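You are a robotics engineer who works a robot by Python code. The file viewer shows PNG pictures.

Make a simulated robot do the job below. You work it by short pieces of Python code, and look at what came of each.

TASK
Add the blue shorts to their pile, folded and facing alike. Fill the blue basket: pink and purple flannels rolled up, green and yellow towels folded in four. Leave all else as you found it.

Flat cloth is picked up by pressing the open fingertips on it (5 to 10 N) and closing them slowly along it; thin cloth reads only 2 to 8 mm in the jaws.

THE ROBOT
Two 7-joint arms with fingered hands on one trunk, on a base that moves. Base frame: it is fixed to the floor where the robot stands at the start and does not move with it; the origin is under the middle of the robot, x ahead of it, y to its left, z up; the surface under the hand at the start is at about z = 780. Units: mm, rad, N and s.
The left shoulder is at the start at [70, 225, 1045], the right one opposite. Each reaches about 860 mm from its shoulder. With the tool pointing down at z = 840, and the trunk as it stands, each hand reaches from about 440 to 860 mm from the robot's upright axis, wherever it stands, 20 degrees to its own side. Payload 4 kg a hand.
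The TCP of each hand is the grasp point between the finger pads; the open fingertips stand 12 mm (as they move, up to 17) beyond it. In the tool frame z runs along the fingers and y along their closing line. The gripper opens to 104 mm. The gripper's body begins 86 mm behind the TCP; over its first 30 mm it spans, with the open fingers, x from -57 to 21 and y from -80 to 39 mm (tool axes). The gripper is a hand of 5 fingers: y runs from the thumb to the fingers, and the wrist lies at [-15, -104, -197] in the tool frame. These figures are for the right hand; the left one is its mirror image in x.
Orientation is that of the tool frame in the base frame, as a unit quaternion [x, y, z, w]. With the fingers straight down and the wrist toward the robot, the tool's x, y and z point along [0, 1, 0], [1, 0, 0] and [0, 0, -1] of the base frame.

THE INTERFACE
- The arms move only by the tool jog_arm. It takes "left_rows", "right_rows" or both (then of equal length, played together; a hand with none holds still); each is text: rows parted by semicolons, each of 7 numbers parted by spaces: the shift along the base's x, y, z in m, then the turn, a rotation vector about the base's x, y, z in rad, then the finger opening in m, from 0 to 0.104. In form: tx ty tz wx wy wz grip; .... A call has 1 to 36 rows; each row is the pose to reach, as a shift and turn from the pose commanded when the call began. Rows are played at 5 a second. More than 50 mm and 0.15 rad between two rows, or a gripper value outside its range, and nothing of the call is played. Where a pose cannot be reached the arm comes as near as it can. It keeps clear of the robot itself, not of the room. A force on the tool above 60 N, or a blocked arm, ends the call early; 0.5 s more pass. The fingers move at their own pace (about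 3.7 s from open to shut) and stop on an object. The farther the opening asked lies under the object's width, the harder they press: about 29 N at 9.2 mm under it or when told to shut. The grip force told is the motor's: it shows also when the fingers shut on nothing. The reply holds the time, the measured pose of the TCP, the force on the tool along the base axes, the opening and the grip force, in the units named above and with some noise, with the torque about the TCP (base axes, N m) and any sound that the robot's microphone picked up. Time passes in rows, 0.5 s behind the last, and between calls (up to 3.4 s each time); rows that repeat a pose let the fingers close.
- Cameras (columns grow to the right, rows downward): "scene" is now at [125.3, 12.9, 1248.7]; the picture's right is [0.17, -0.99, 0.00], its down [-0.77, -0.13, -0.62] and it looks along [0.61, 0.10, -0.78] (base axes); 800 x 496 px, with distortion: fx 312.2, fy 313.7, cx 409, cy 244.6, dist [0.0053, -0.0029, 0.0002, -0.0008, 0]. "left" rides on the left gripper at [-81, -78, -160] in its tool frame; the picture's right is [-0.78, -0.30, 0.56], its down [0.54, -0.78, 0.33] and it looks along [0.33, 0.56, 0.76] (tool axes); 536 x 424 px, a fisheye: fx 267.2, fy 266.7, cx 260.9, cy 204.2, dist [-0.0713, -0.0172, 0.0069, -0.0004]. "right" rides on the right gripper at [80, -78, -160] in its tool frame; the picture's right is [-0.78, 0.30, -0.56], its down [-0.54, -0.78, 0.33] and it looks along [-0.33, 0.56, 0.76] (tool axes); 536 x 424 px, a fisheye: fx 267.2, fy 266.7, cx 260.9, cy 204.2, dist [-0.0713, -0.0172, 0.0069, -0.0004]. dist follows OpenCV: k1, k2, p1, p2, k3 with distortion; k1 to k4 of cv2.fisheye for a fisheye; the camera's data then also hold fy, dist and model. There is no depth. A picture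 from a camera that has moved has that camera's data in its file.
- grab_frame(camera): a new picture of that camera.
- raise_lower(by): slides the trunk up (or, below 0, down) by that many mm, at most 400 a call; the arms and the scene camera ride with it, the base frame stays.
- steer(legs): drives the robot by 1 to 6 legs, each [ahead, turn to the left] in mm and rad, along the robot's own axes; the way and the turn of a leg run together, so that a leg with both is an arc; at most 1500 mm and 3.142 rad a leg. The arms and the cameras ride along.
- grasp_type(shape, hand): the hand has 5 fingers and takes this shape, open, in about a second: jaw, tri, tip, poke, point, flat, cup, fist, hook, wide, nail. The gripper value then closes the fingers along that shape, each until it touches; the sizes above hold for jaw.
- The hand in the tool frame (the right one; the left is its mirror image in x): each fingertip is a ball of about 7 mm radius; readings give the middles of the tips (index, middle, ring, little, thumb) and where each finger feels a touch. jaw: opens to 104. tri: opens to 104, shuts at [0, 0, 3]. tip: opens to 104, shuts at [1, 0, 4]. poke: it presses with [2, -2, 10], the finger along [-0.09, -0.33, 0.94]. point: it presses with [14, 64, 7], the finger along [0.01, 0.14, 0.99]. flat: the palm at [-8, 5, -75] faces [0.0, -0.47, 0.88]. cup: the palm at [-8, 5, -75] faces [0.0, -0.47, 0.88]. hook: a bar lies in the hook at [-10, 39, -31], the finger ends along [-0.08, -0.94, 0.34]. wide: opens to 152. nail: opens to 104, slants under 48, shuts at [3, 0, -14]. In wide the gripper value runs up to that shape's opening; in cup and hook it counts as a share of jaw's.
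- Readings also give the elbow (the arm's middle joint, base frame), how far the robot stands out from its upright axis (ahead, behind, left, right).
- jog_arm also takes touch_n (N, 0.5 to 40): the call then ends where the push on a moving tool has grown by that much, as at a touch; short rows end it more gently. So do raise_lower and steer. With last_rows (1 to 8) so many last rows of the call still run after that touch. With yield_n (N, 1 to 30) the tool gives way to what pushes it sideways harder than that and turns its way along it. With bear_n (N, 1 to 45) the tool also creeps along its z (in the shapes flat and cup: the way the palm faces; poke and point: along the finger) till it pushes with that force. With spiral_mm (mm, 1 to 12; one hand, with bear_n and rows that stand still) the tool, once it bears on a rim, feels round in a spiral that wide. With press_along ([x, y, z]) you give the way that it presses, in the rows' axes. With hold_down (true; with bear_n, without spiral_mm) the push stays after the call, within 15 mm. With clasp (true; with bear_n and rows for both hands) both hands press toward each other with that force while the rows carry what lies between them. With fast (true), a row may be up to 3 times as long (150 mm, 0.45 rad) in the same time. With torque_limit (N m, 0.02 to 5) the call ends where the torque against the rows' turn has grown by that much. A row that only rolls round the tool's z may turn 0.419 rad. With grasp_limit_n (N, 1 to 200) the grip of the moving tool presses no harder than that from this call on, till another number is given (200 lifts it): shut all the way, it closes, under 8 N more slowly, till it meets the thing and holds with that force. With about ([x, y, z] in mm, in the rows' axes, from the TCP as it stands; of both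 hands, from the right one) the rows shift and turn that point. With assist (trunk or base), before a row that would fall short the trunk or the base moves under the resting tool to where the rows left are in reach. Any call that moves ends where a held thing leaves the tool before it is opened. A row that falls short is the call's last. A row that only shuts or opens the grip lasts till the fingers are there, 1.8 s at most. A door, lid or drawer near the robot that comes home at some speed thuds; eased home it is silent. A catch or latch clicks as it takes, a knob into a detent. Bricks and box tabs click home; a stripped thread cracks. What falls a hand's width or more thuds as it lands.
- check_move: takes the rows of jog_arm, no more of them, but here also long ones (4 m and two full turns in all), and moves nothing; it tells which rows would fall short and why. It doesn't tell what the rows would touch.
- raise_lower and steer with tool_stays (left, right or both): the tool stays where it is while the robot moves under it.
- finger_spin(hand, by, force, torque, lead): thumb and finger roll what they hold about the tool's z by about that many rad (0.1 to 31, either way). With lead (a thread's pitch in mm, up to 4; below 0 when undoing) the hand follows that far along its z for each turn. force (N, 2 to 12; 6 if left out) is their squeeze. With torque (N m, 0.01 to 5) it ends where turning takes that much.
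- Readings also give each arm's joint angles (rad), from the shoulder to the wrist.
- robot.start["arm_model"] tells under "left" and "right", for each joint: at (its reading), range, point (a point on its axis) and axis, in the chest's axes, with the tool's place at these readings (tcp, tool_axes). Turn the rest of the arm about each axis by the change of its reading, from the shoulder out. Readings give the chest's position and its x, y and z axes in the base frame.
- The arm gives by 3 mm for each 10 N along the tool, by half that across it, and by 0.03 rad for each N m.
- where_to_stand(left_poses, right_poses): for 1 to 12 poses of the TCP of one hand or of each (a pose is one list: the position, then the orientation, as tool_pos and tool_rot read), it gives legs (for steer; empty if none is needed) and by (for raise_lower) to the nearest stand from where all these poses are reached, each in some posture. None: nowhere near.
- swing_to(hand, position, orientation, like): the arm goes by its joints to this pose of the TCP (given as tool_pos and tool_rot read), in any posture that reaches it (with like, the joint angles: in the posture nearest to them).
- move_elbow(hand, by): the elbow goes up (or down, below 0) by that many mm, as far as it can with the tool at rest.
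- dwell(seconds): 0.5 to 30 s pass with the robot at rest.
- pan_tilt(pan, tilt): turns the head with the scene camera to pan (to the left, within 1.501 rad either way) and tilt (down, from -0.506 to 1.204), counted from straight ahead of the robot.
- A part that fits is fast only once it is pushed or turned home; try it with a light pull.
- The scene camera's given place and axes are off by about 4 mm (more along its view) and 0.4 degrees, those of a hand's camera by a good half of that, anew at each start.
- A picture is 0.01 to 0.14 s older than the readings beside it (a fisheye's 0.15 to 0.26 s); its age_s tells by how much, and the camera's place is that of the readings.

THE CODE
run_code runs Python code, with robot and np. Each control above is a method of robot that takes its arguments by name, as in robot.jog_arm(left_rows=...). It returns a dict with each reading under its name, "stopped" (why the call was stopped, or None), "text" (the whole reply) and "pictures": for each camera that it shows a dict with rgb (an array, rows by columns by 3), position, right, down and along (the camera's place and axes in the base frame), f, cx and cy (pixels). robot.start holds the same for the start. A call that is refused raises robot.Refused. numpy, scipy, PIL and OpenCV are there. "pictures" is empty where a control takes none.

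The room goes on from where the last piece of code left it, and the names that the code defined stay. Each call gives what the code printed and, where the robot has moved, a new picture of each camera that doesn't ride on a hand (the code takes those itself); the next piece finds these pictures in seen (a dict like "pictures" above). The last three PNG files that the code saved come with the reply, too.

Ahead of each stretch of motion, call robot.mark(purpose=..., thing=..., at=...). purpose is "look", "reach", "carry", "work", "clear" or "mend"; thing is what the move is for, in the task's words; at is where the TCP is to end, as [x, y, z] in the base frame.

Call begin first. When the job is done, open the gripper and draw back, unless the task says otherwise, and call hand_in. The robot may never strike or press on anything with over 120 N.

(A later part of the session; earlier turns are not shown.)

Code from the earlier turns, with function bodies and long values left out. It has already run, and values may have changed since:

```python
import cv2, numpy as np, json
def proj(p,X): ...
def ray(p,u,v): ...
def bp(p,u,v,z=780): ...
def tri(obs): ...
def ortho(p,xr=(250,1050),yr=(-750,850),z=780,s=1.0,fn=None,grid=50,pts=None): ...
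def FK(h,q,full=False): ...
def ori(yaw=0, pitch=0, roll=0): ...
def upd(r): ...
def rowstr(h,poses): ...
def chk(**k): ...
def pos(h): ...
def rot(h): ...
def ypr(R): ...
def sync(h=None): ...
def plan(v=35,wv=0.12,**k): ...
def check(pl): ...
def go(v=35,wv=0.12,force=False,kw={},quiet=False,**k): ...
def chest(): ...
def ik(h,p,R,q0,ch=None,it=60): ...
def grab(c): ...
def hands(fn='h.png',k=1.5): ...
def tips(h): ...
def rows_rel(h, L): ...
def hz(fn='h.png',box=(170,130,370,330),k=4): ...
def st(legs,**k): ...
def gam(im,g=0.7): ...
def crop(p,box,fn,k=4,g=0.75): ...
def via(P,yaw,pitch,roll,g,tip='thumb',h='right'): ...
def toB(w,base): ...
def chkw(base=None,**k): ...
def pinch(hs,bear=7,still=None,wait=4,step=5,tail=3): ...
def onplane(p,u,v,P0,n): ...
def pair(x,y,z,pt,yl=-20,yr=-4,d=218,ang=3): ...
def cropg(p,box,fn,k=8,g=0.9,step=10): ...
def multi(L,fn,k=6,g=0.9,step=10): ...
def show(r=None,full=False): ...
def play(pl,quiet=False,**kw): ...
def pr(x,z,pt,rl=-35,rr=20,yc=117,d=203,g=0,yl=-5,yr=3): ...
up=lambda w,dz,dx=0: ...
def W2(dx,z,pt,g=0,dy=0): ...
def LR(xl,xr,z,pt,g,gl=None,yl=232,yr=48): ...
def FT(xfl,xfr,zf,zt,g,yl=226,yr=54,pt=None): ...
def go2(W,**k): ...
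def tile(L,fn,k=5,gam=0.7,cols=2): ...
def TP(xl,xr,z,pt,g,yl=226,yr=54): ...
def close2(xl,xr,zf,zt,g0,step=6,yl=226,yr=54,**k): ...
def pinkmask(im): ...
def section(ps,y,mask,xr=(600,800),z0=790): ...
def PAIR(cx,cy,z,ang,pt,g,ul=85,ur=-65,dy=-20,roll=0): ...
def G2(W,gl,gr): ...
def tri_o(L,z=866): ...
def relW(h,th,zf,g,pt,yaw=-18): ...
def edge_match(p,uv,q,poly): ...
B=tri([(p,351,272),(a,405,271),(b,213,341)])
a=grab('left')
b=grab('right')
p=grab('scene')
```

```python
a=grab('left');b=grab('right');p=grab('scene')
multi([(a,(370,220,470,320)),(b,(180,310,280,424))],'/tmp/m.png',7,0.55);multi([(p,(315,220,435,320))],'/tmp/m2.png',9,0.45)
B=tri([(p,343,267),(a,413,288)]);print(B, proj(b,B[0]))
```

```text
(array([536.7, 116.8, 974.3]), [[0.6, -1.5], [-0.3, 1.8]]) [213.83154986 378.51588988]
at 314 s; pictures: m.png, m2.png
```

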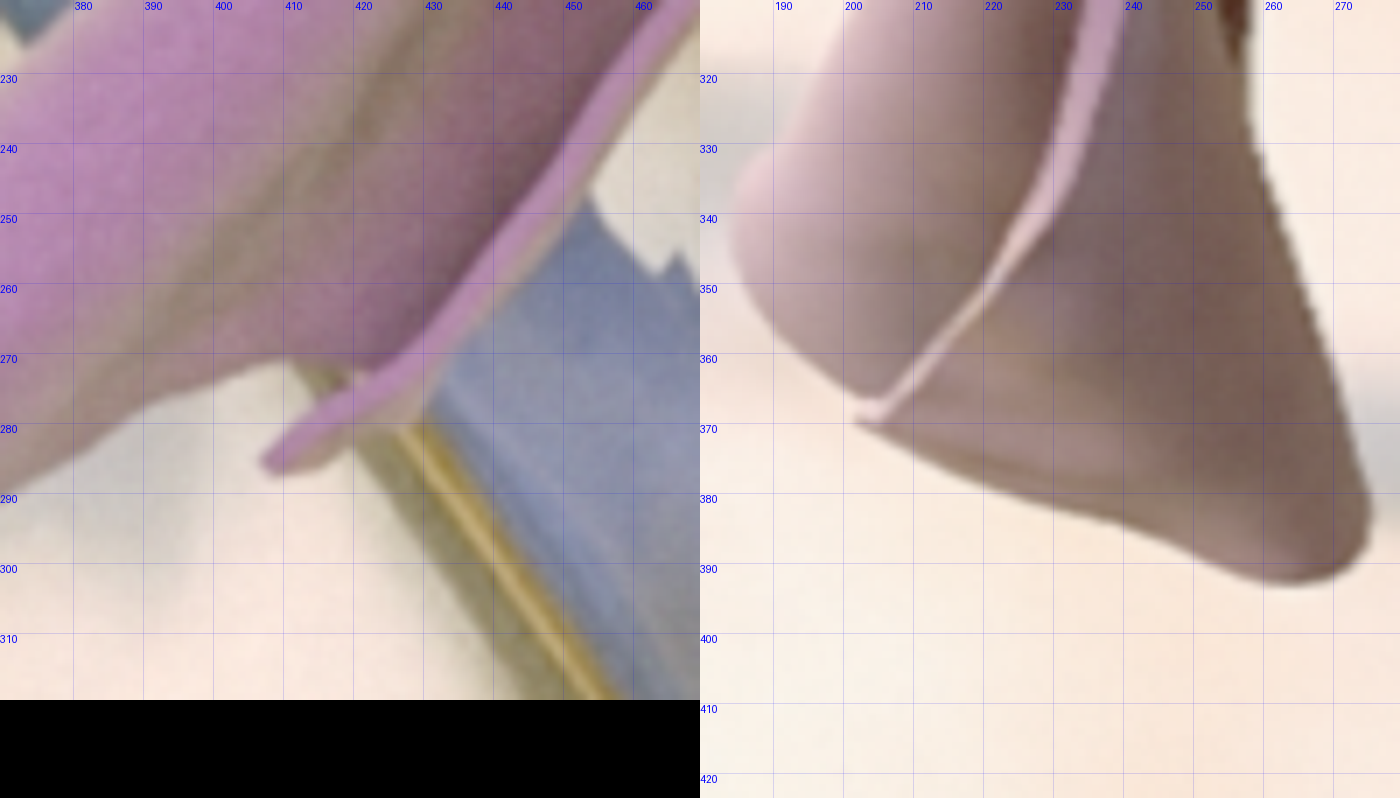

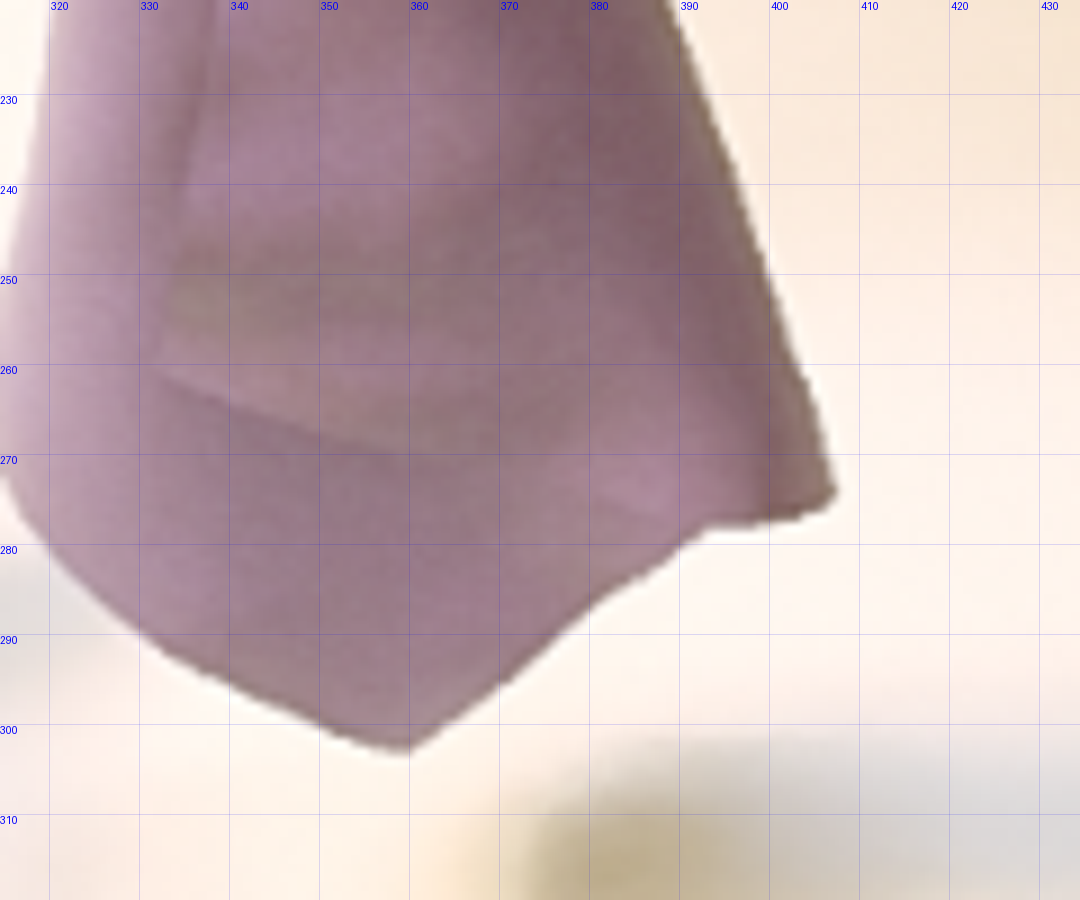

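```python
w=(543,100,996,-6,0,-68,44); zt=ori(*w[3:6]).apply([0,0,1])
robot.mark(purpose='reach',thing='purple flannel second corner',at=list(w[:3]))
r=go(v=[34,14],left=[(*(np.array(w[:3])-zt*65),*w[3:]),w])
a=grab('left');b=grab('right');p=grab('scene');tile([(a,(190,160,370,330)),(b,(140,270,320,424)),(p,(260,170,440,330))],'/tmp/m.png',k=4,gam=0.6)
```

```text
left [542.4, 100.1, 996.2] ypr [-6.0, -0.0, -68.0] w 44.6 gf 0.1 F [0.8, 2.2, -0.1] elb [257.0, 534.0, 1065.0] q [1.92, 1.44, -1.92, 2.3, 1.85, -0.28, 1.08]
right [594.4, 94.2, 1185.0] ypr [0.0, 18.0, 35.0] w 0.0 gf 28.8 F [0.9, -0.5, -1.3] elb [426.0, -323.0, 1195.0] q [2.02, 0.27, -1.26, 1.74, 1.16, -1.25, 1.68]
t 315.9 base [85.6, -4.2, -0.071] chest z 1049.1
at 316 s; pictures: scene, m.png
```

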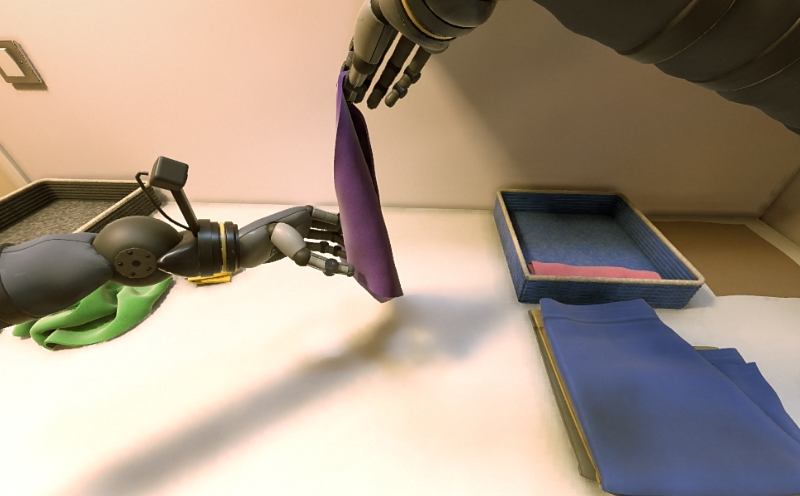

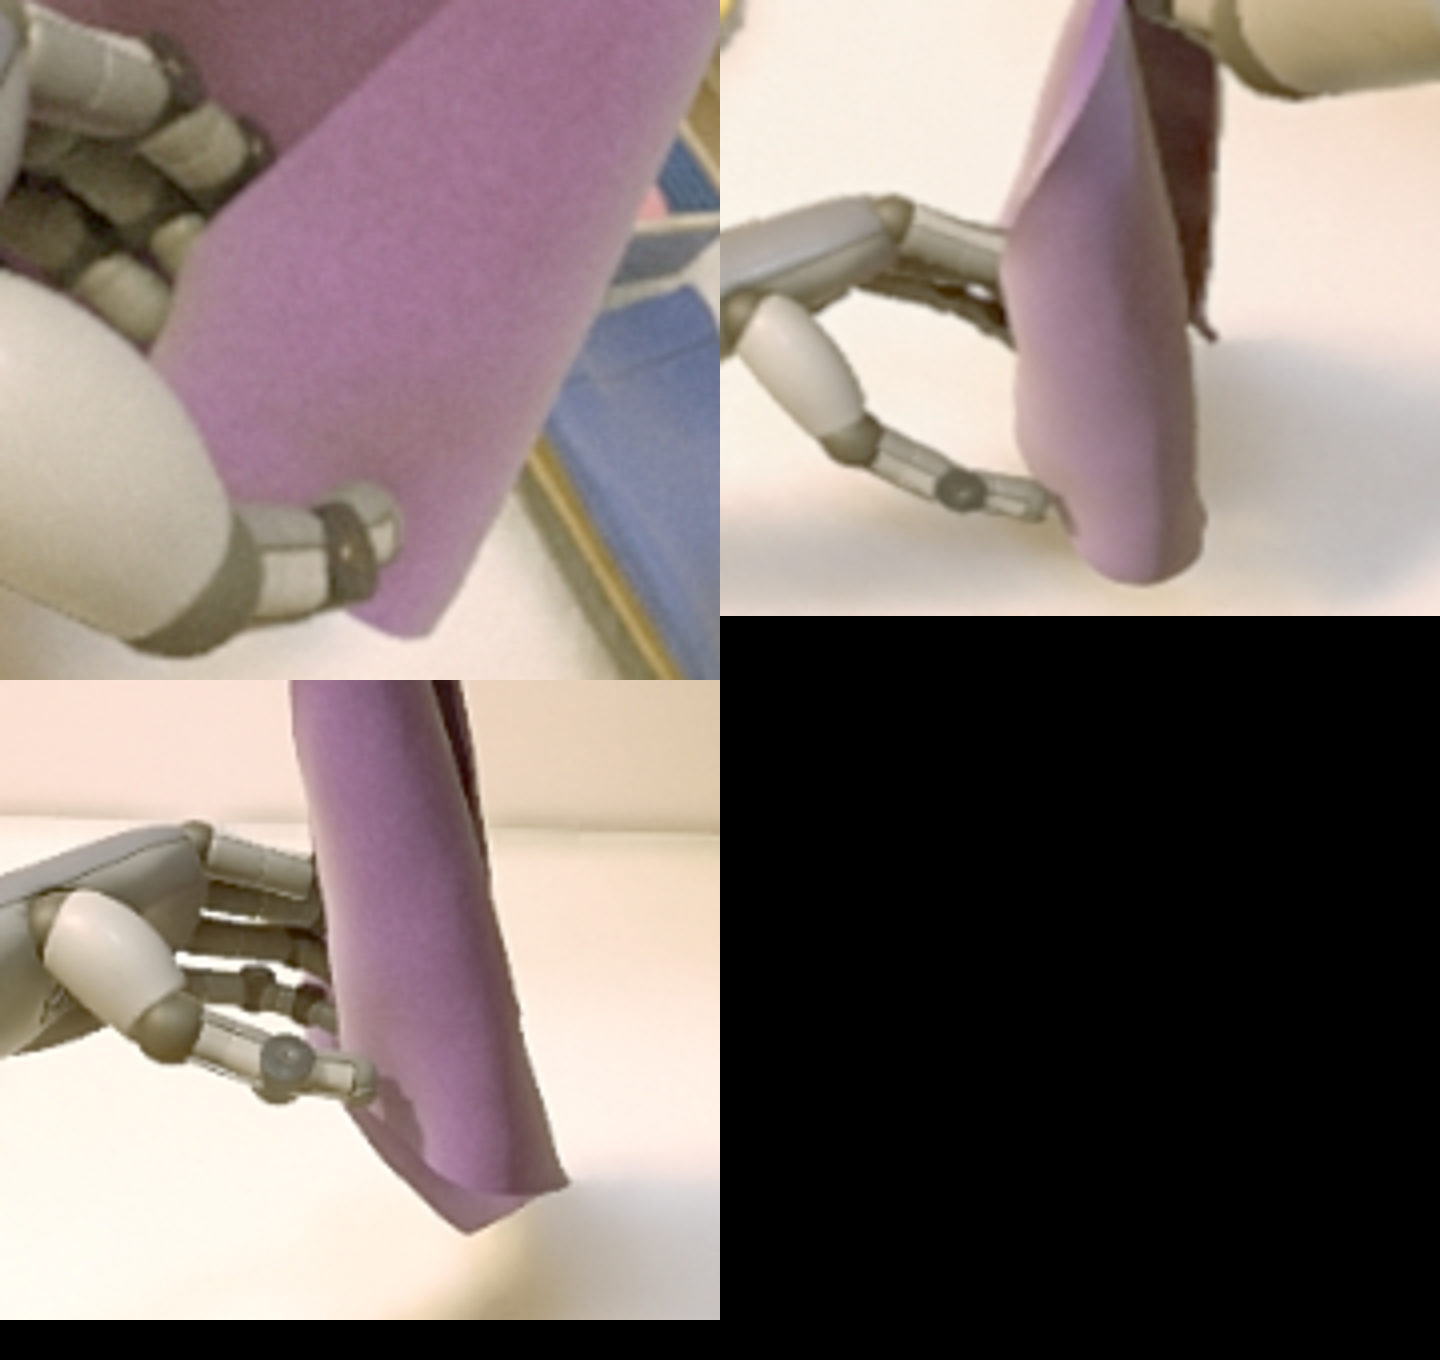

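```python
a=grab('left');b=grab('right');p=grab('scene');tile([(a,(190,160,370,330)),(b,(140,270,320,424)),(p,(260,170,440,330))],'/tmp/m.png',k=4,gam=0.6)
```

```text
at 320 s; pictures: m.png
```

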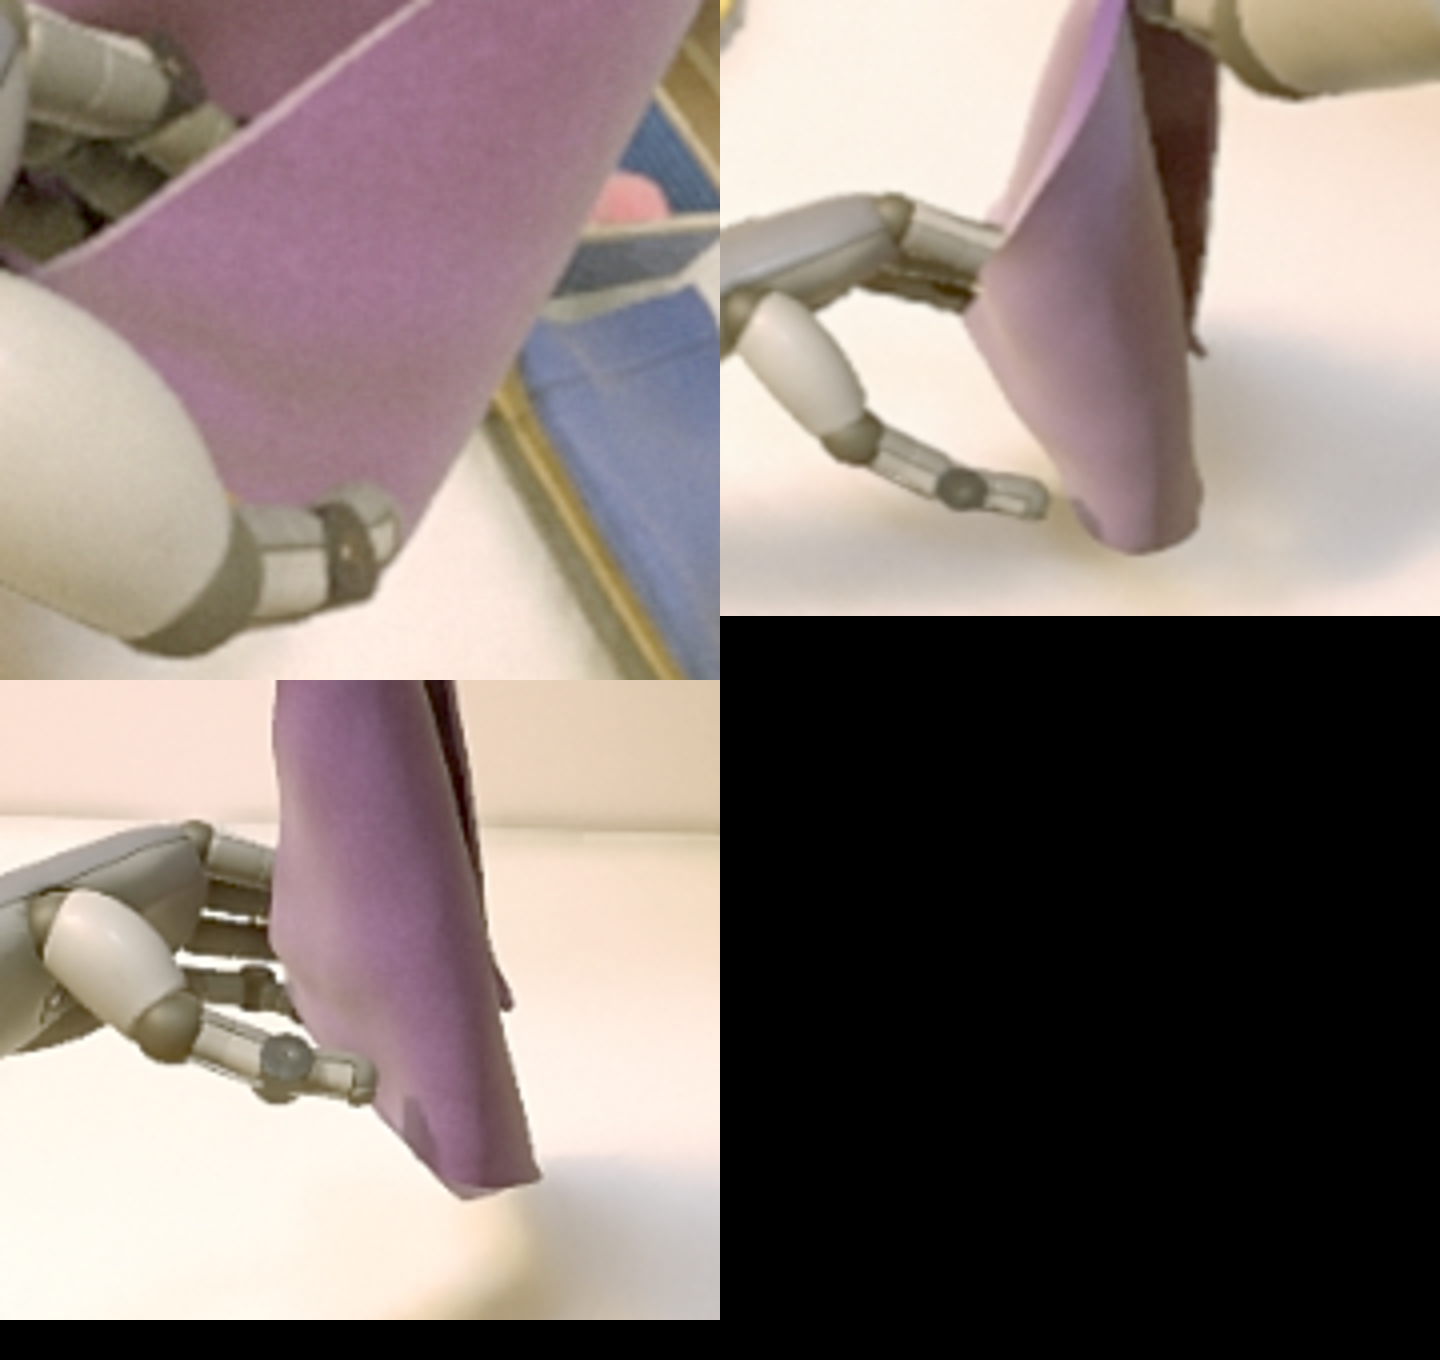

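```python
robot.mark(purpose='work',thing='purple flannel second corner',at=[561,105,998])
r=play({'left':rows_rel('left',[(4,1,0.5,36),(8,2.5,1,27),(12,4,1.5,18),(16,5,2,9),(18,6,2,0),(18,6,2,0),(18,6,2,0)])})
a=grab('left');b=grab('right');p=grab('scene');tile([(a,(190,160,370,330)),(b,(140,270,320,424)),(p,(260,170,440,330))],'/tmp/m.png',k=4,gam=0.6)
```

```text
left [560.9, 105.7, 998.4] ypr [-6.0, 0.0, -68.0] w 10.8 gf 28.5 F [-1.3, 1.9, 0.8] elb [266.0, 532.0, 1066.0] q [1.89, 1.41, -1.88, 2.23, 1.98, -0.29, 0.94]
right [594.4, 94.0, 1185.0] ypr [0.0, 18.0, 35.0] w 0.0 gf 29.2 F [1.2, -0.4, -1.2] elb [426.0, -323.0, 1195.0] q [2.02, 0.27, -1.26, 1.74, 1.16, -1.25, 1.68]
t 321.7 base [85.6, -4.2, -0.071] chest z 1049.1
at 322 s; pictures: scene, m.png
```

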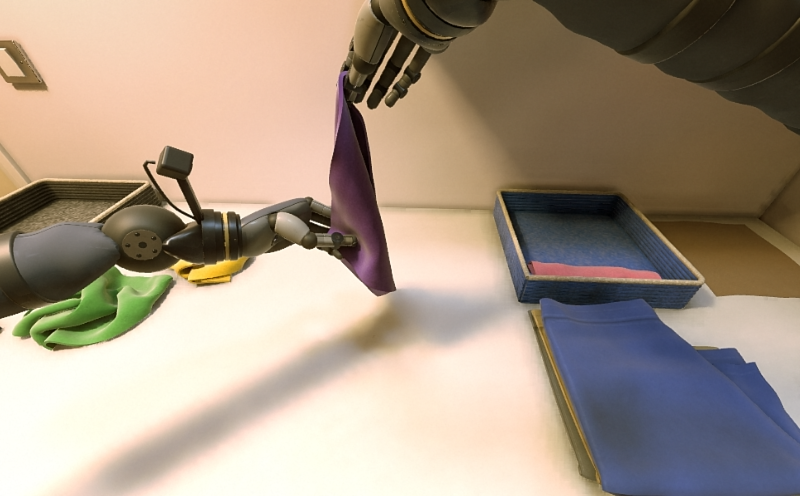

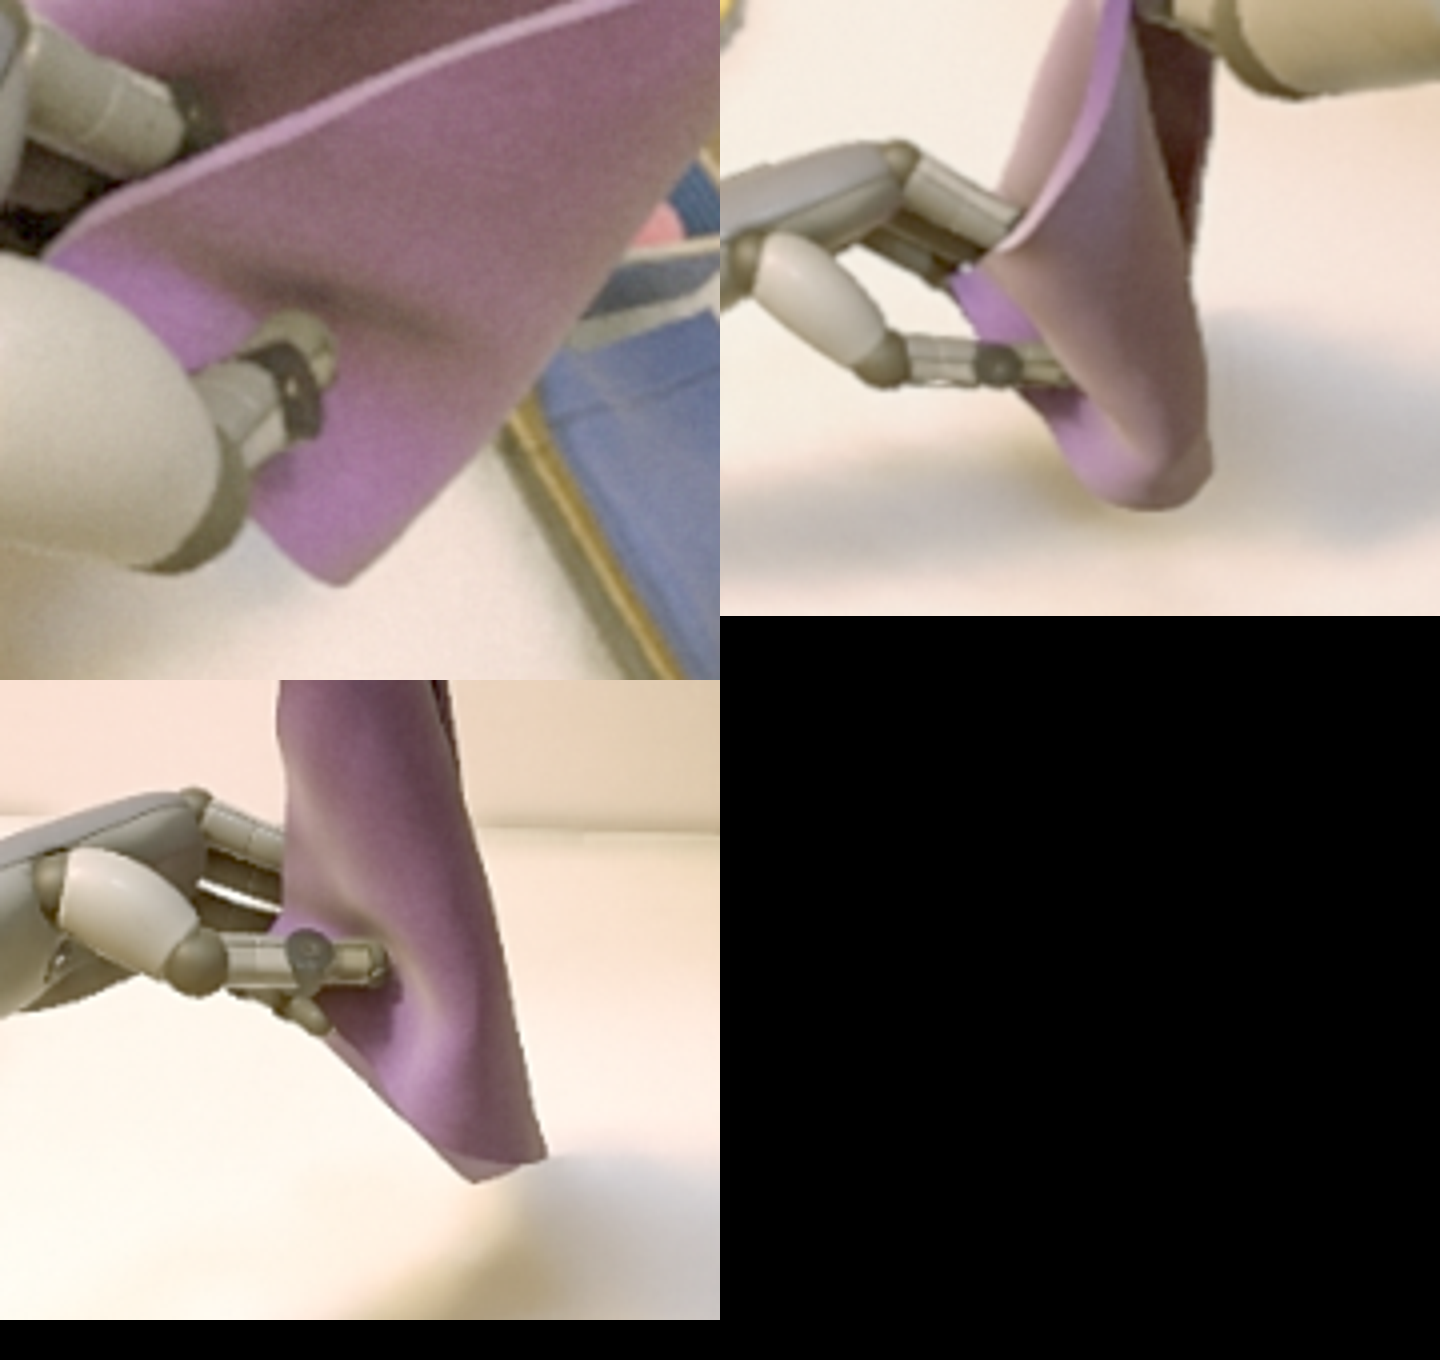

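```python
robot.mark(purpose='work',thing='purple flannel',at=[640,-30,1085])
L=[];R=[]
for t in (0.33,0.66,1.0):
    an=np.radians(3+87*t); c=np.array([578+62*t,100-38*t,1092-7*t]); d=np.array([-16*(1-t),np.sin(an)*93,-np.cos(an)*93])
    L.append((*(c+d),-6-6*t,15*t,-68+66*t,0)); R.append((*(c-d),12*t,18-3*t,35-25*t,0))
r=go(v=30,wv=0.12,left=L,right=R)
a,b=hands('/tmp/h.png');p=grab('scene')
```

```text
left [639.3, 154.9, 1085.3] ypr [-12.0, 15.0, -2.0] w 4.3 gf 29.4 F [-0.3, 2.2, 0.0] elb [337.0, 468.0, 1184.0] q [2.34, 0.98, -1.83, 2.01, 1.4, -1.14, 0.98]
right [640.6, -31.1, 1085.7] ypr [12.0, 15.0, 10.0] w 0.0 gf 29.1 F [-0.2, -1.0, -0.8] elb [411.0, -395.0, 1156.0] q [1.92, 0.5, -1.38, 1.81, 1.23, -1.26, 1.17]
t 324.8 base [85.6, -4.2, -0.071] chest z 1049.2
at 326 s; pictures: scene, h.png
```

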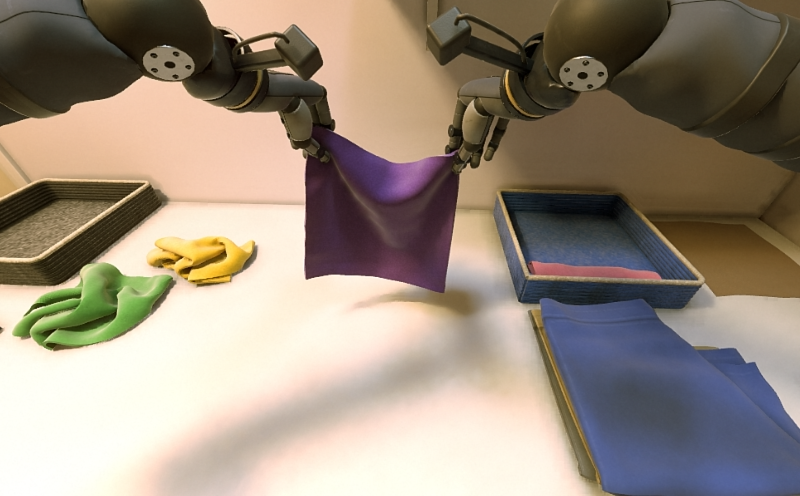

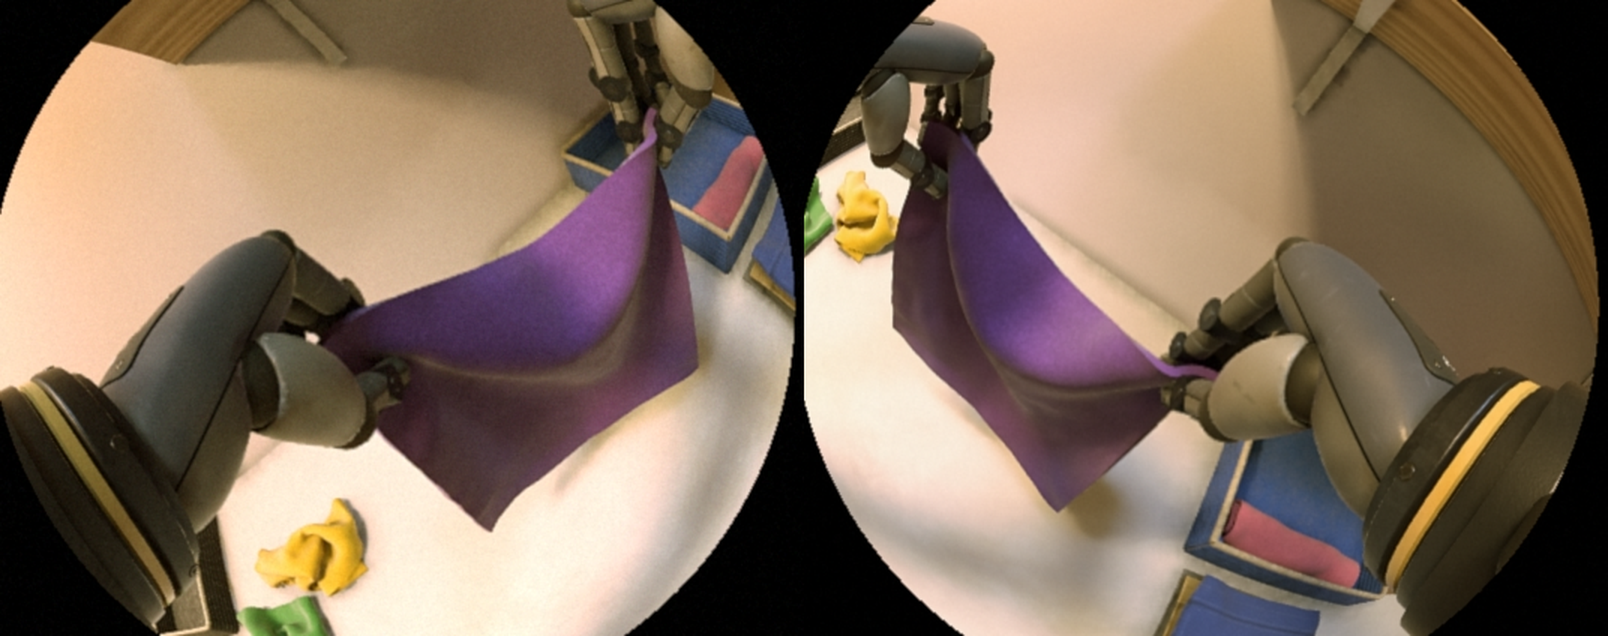

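```python
BL=tri([(p,305.5,279),(a,491/1.5,531/1.5),(b,(893-804)/1.5,327/1.5)]);BR=tri([(p,444,292.5),(a,697/1.5,370/1.5),(b,(1058-804)/1.5,511/1.5)])
print(BL,BR,np.linalg.norm(BL[0]-BR[0]))
multi([(a,(190,190,300,300)),(b,(55,60,135,160)),(b,(210,200,300,290))],'/tmp/m.png',5,0.5)
```

```text
(array([622.4, 226.8, 857. ]), [[-0.4, -1.9], [-4.4, -1.8], [-1.2, 6.5]]) (array([602.9, -28. , 859.3]), [[-2.0, -0.0], [-0.7, -1.2], [1.1, 2.3]]) 255.55543429948816
at 326 s; pictures: m.png
```

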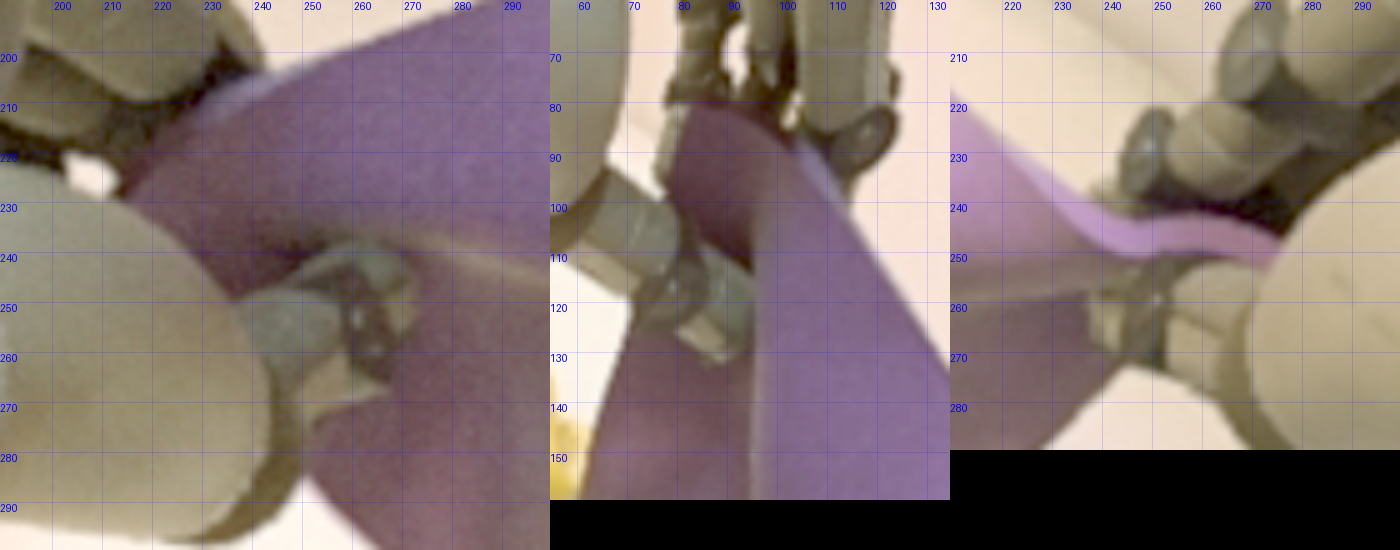

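```python
robot.mark(purpose='carry',thing='purple flannel',at=[775,-44,1030])
r=go(v=26,left=[(700,164,1066,-9,17,-2,0),(775,166,1030,-8,20,-2,0)],right=[(700,-40,1066,9,17,10,0),(775,-43,1030,8,20,10,0)])
r=upd(robot.pan_tilt(pan=0.15,tilt=0.92))
a,b=hands('/tmp/h.png');p=grab('scene')
```

```text
left [775.5, 165.8, 1029.7] ypr [-8.0, 20.0, -2.0] w 4.3 gf 29.5 F [-0.4, 0.3, -2.3] elb [395.0, 430.0, 1164.0] q [2.11, 0.83, -1.92, 1.66, 1.18, -0.87, 0.99]
right [775.7, -42.6, 1029.3] ypr [8.0, 20.0, 10.0] w 0.0 gf 29.2 F [-0.4, 0.2, 1.2] elb [441.0, -360.0, 1114.0] q [1.78, 0.39, -1.48, 1.44, 1.04, -1.0, 1.04]
t 328.1 base [85.6, -4.2, -0.071] chest z 1048.3
at 330 s; pictures: scene, h.png
```

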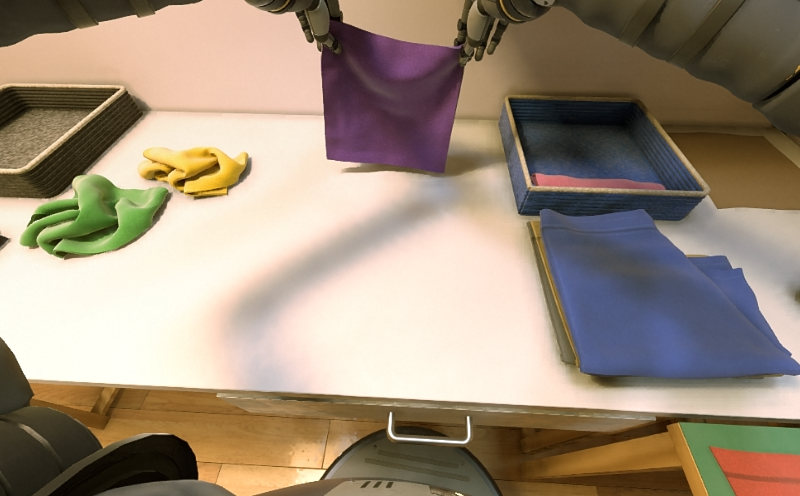

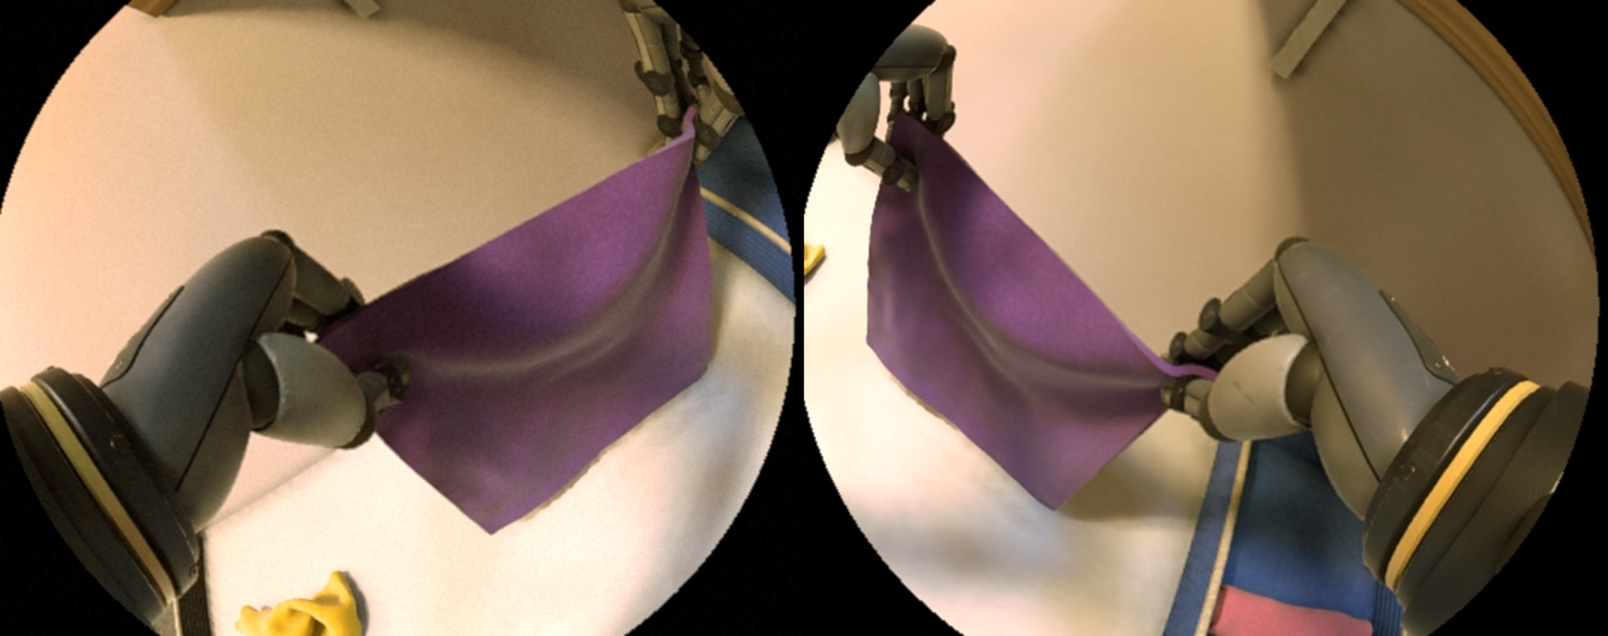

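```python
def TQ(x,z,pt,yl=171,yr=-47,g=0,dx=0,rr=10,yw=8): return (x+dx,yl,z,-yw,pt,-2,g),(x,yr,z,yw,pt,rr,g)
robot.mark(purpose='carry',thing='purple flannel',at=[516,-47,812])
r=go2([TQ(740,1008,20),TQ(680,966,20),TQ(590,880,20),TQ(516,812,20)],v=[22,24,26,22])
a,b=hands('/tmp/h.png');p=grab('scene'); ortho(p,(430,830),(-140,260),785,2.4,'/tmp/o.png');
```

```text
CHECK: left hand would fall short: row 12, 13, 14, 15 (row 12: joint 4 at its end (1 is at the shoulder); short by 7.0 mm and 0.0 rad; the last pose is in reach with the trunk moved by 100.0 mm; with assist the robot looks for a place from which the rows are in reach)
Traceback (most recent call last):
  File "code120", line 3, in <module>
    r=go2([TQ(740,1008,20),TQ(680,966,20),TQ(590,880,20),TQ(516,812,20)],v=[22,24,26,22])
  File "code71", line 5, in go2
    def go2(W,**k): return go(left=[w[0] for w in W],right=[w[1] for w in W],**k)
                           ~~^^^^^^^^^^^^^^^^^^^^^^^^^^^^^^^^^^^^^^^^^^^^^^^^^^^^
  File "code5", line 67, in go
    if not force: raise RuntimeError('not reachable')
                  ^^^^^^^^^^^^^^^^^^^^^^^^^^^^^^^^^^^
RuntimeError: not reachable
at 330 s; pictures: scene
```

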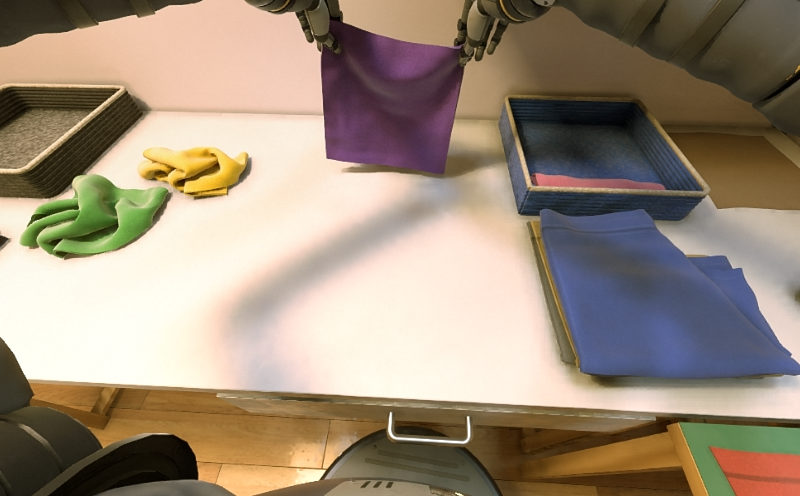

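```python
robot.mark(purpose='carry',thing='purple flannel',at=[532,-47,812])
r=go2([TQ(745,1008,20),TQ(688,966,17),TQ(602,880,12),TQ(532,812,10)],v=[22,24,26,22])
a,b=hands('/tmp/h.png');p=grab('scene'); ortho(p,(430,830),(-140,260),785,2.4,'/tmp/o.png');
```

```text
left [534.2, 171.4, 811.1] ypr [-8.0, 10.0, -2.0] w 4.3 gf 29.4 F [0.0, 0.4, 0.1] elb [334.0, 502.0, 1073.0] q [1.81, 1.18, -2.12, 2.51, 0.5, -1.14, 1.59]
right [532.2, -46.8, 811.9] ypr [8.0, 10.0, 10.0] w 0.0 gf 28.9 F [0.5, 0.3, 1.3] elb [411.0, -423.0, 1015.0] q [1.46, 0.6, -1.72, 2.31, 0.52, -1.33, 1.72]
t 333.8 base [85.6, -4.2, -0.071] chest z 1048.6
at 334 s; pictures: scene, h.png, o.png
```

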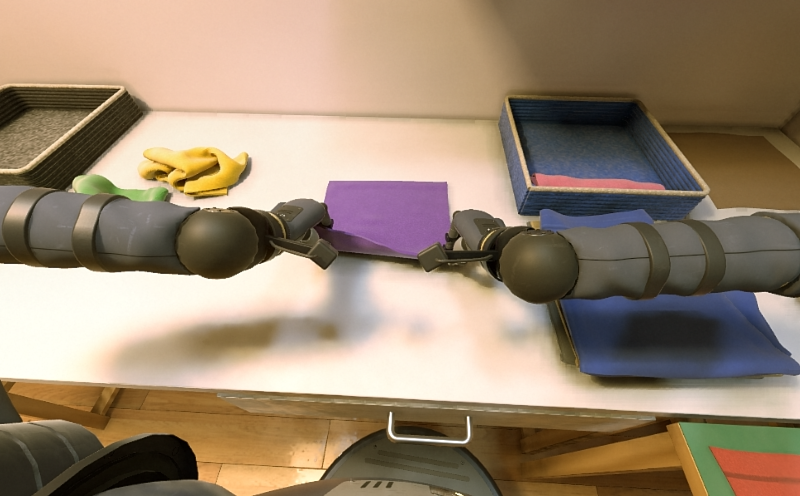

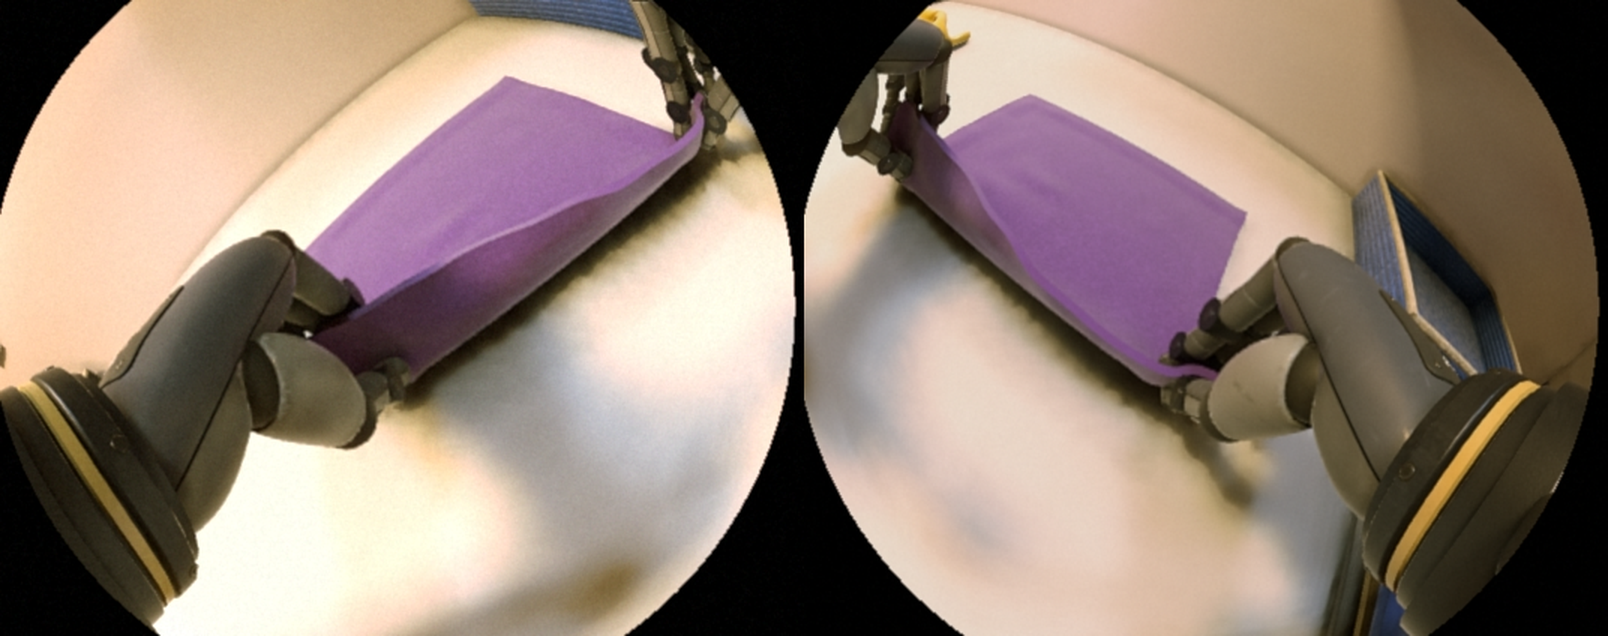

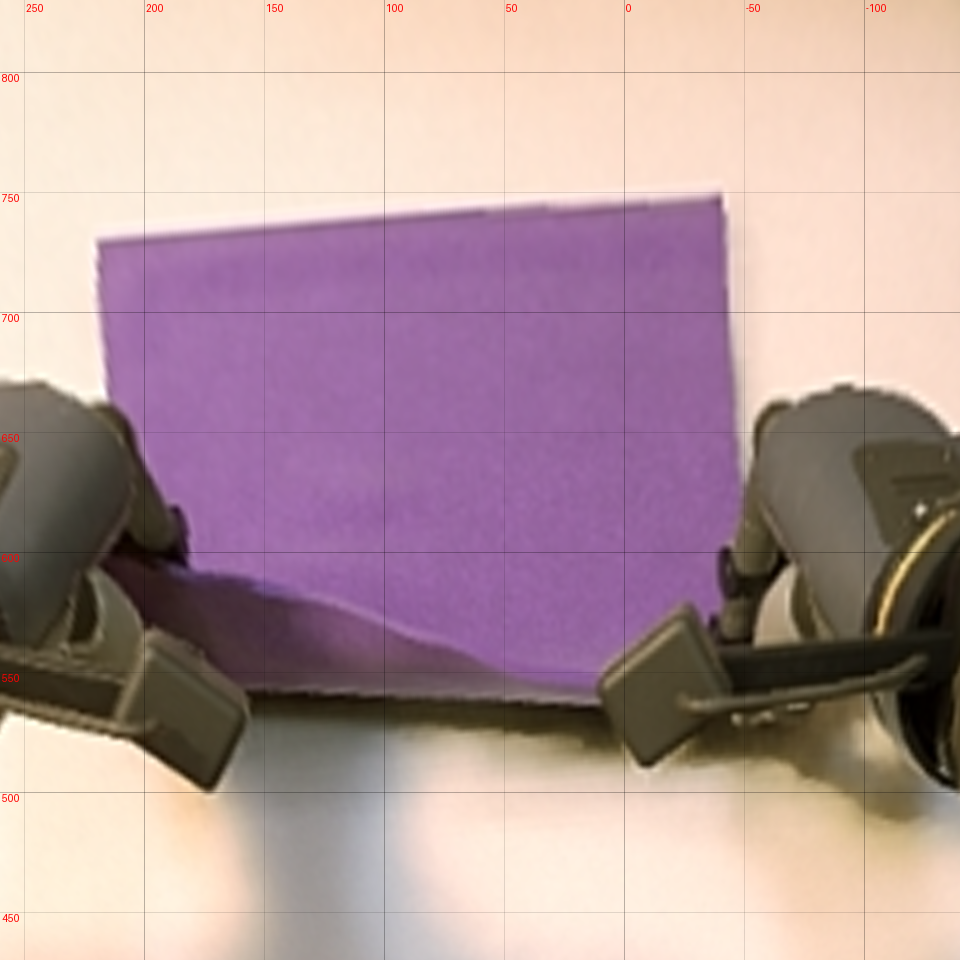

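```python
def TQ2(xl,zl,xr,zr,pt,yl=171,yr=-46,g=0,rr=6): return (xl,yl,zl,-6,pt,-2,g),(xr,yr,zr,10,pt,rr,g)
robot.mark(purpose='work',thing='purple flannel',at=[583,-45,806])
r=go2([TQ2(537,819,543,826,0,rr=9),TQ2(547,819,565,825,-12,yr=-45,rr=7),TQ2(557,807,583,806,-22,yr=-44,rr=5)],v=9,wv=0.09)
a,b=hands('/tmp/h.png');p=grab('scene'); ortho(p,(430,830),(-140,260),785,2.4,'/tmp/o.png');
```

```text
left [555.0, 171.2, 806.6] ypr [-6.0, -22.0, -2.0] w 4.0 gf 28.9 F [0.3, 1.6, -0.1] elb [389.0, 457.0, 1114.0] q [1.93, 0.94, -2.08, 2.07, 1.43, -1.13, 1.13]
right [582.3, -44.1, 805.9] ypr [10.0, -22.0, 5.0] w 0.0 gf 29.2 F [0.5, 0.6, 1.1] elb [446.0, -366.0, 1045.0] q [1.56, 0.4, -1.63, 1.71, 1.35, -1.33, 1.14]
t 336.6 base [85.6, -4.2, -0.071] chest z 1049.0
at 337 s; pictures: scene, h.png, o.png
```

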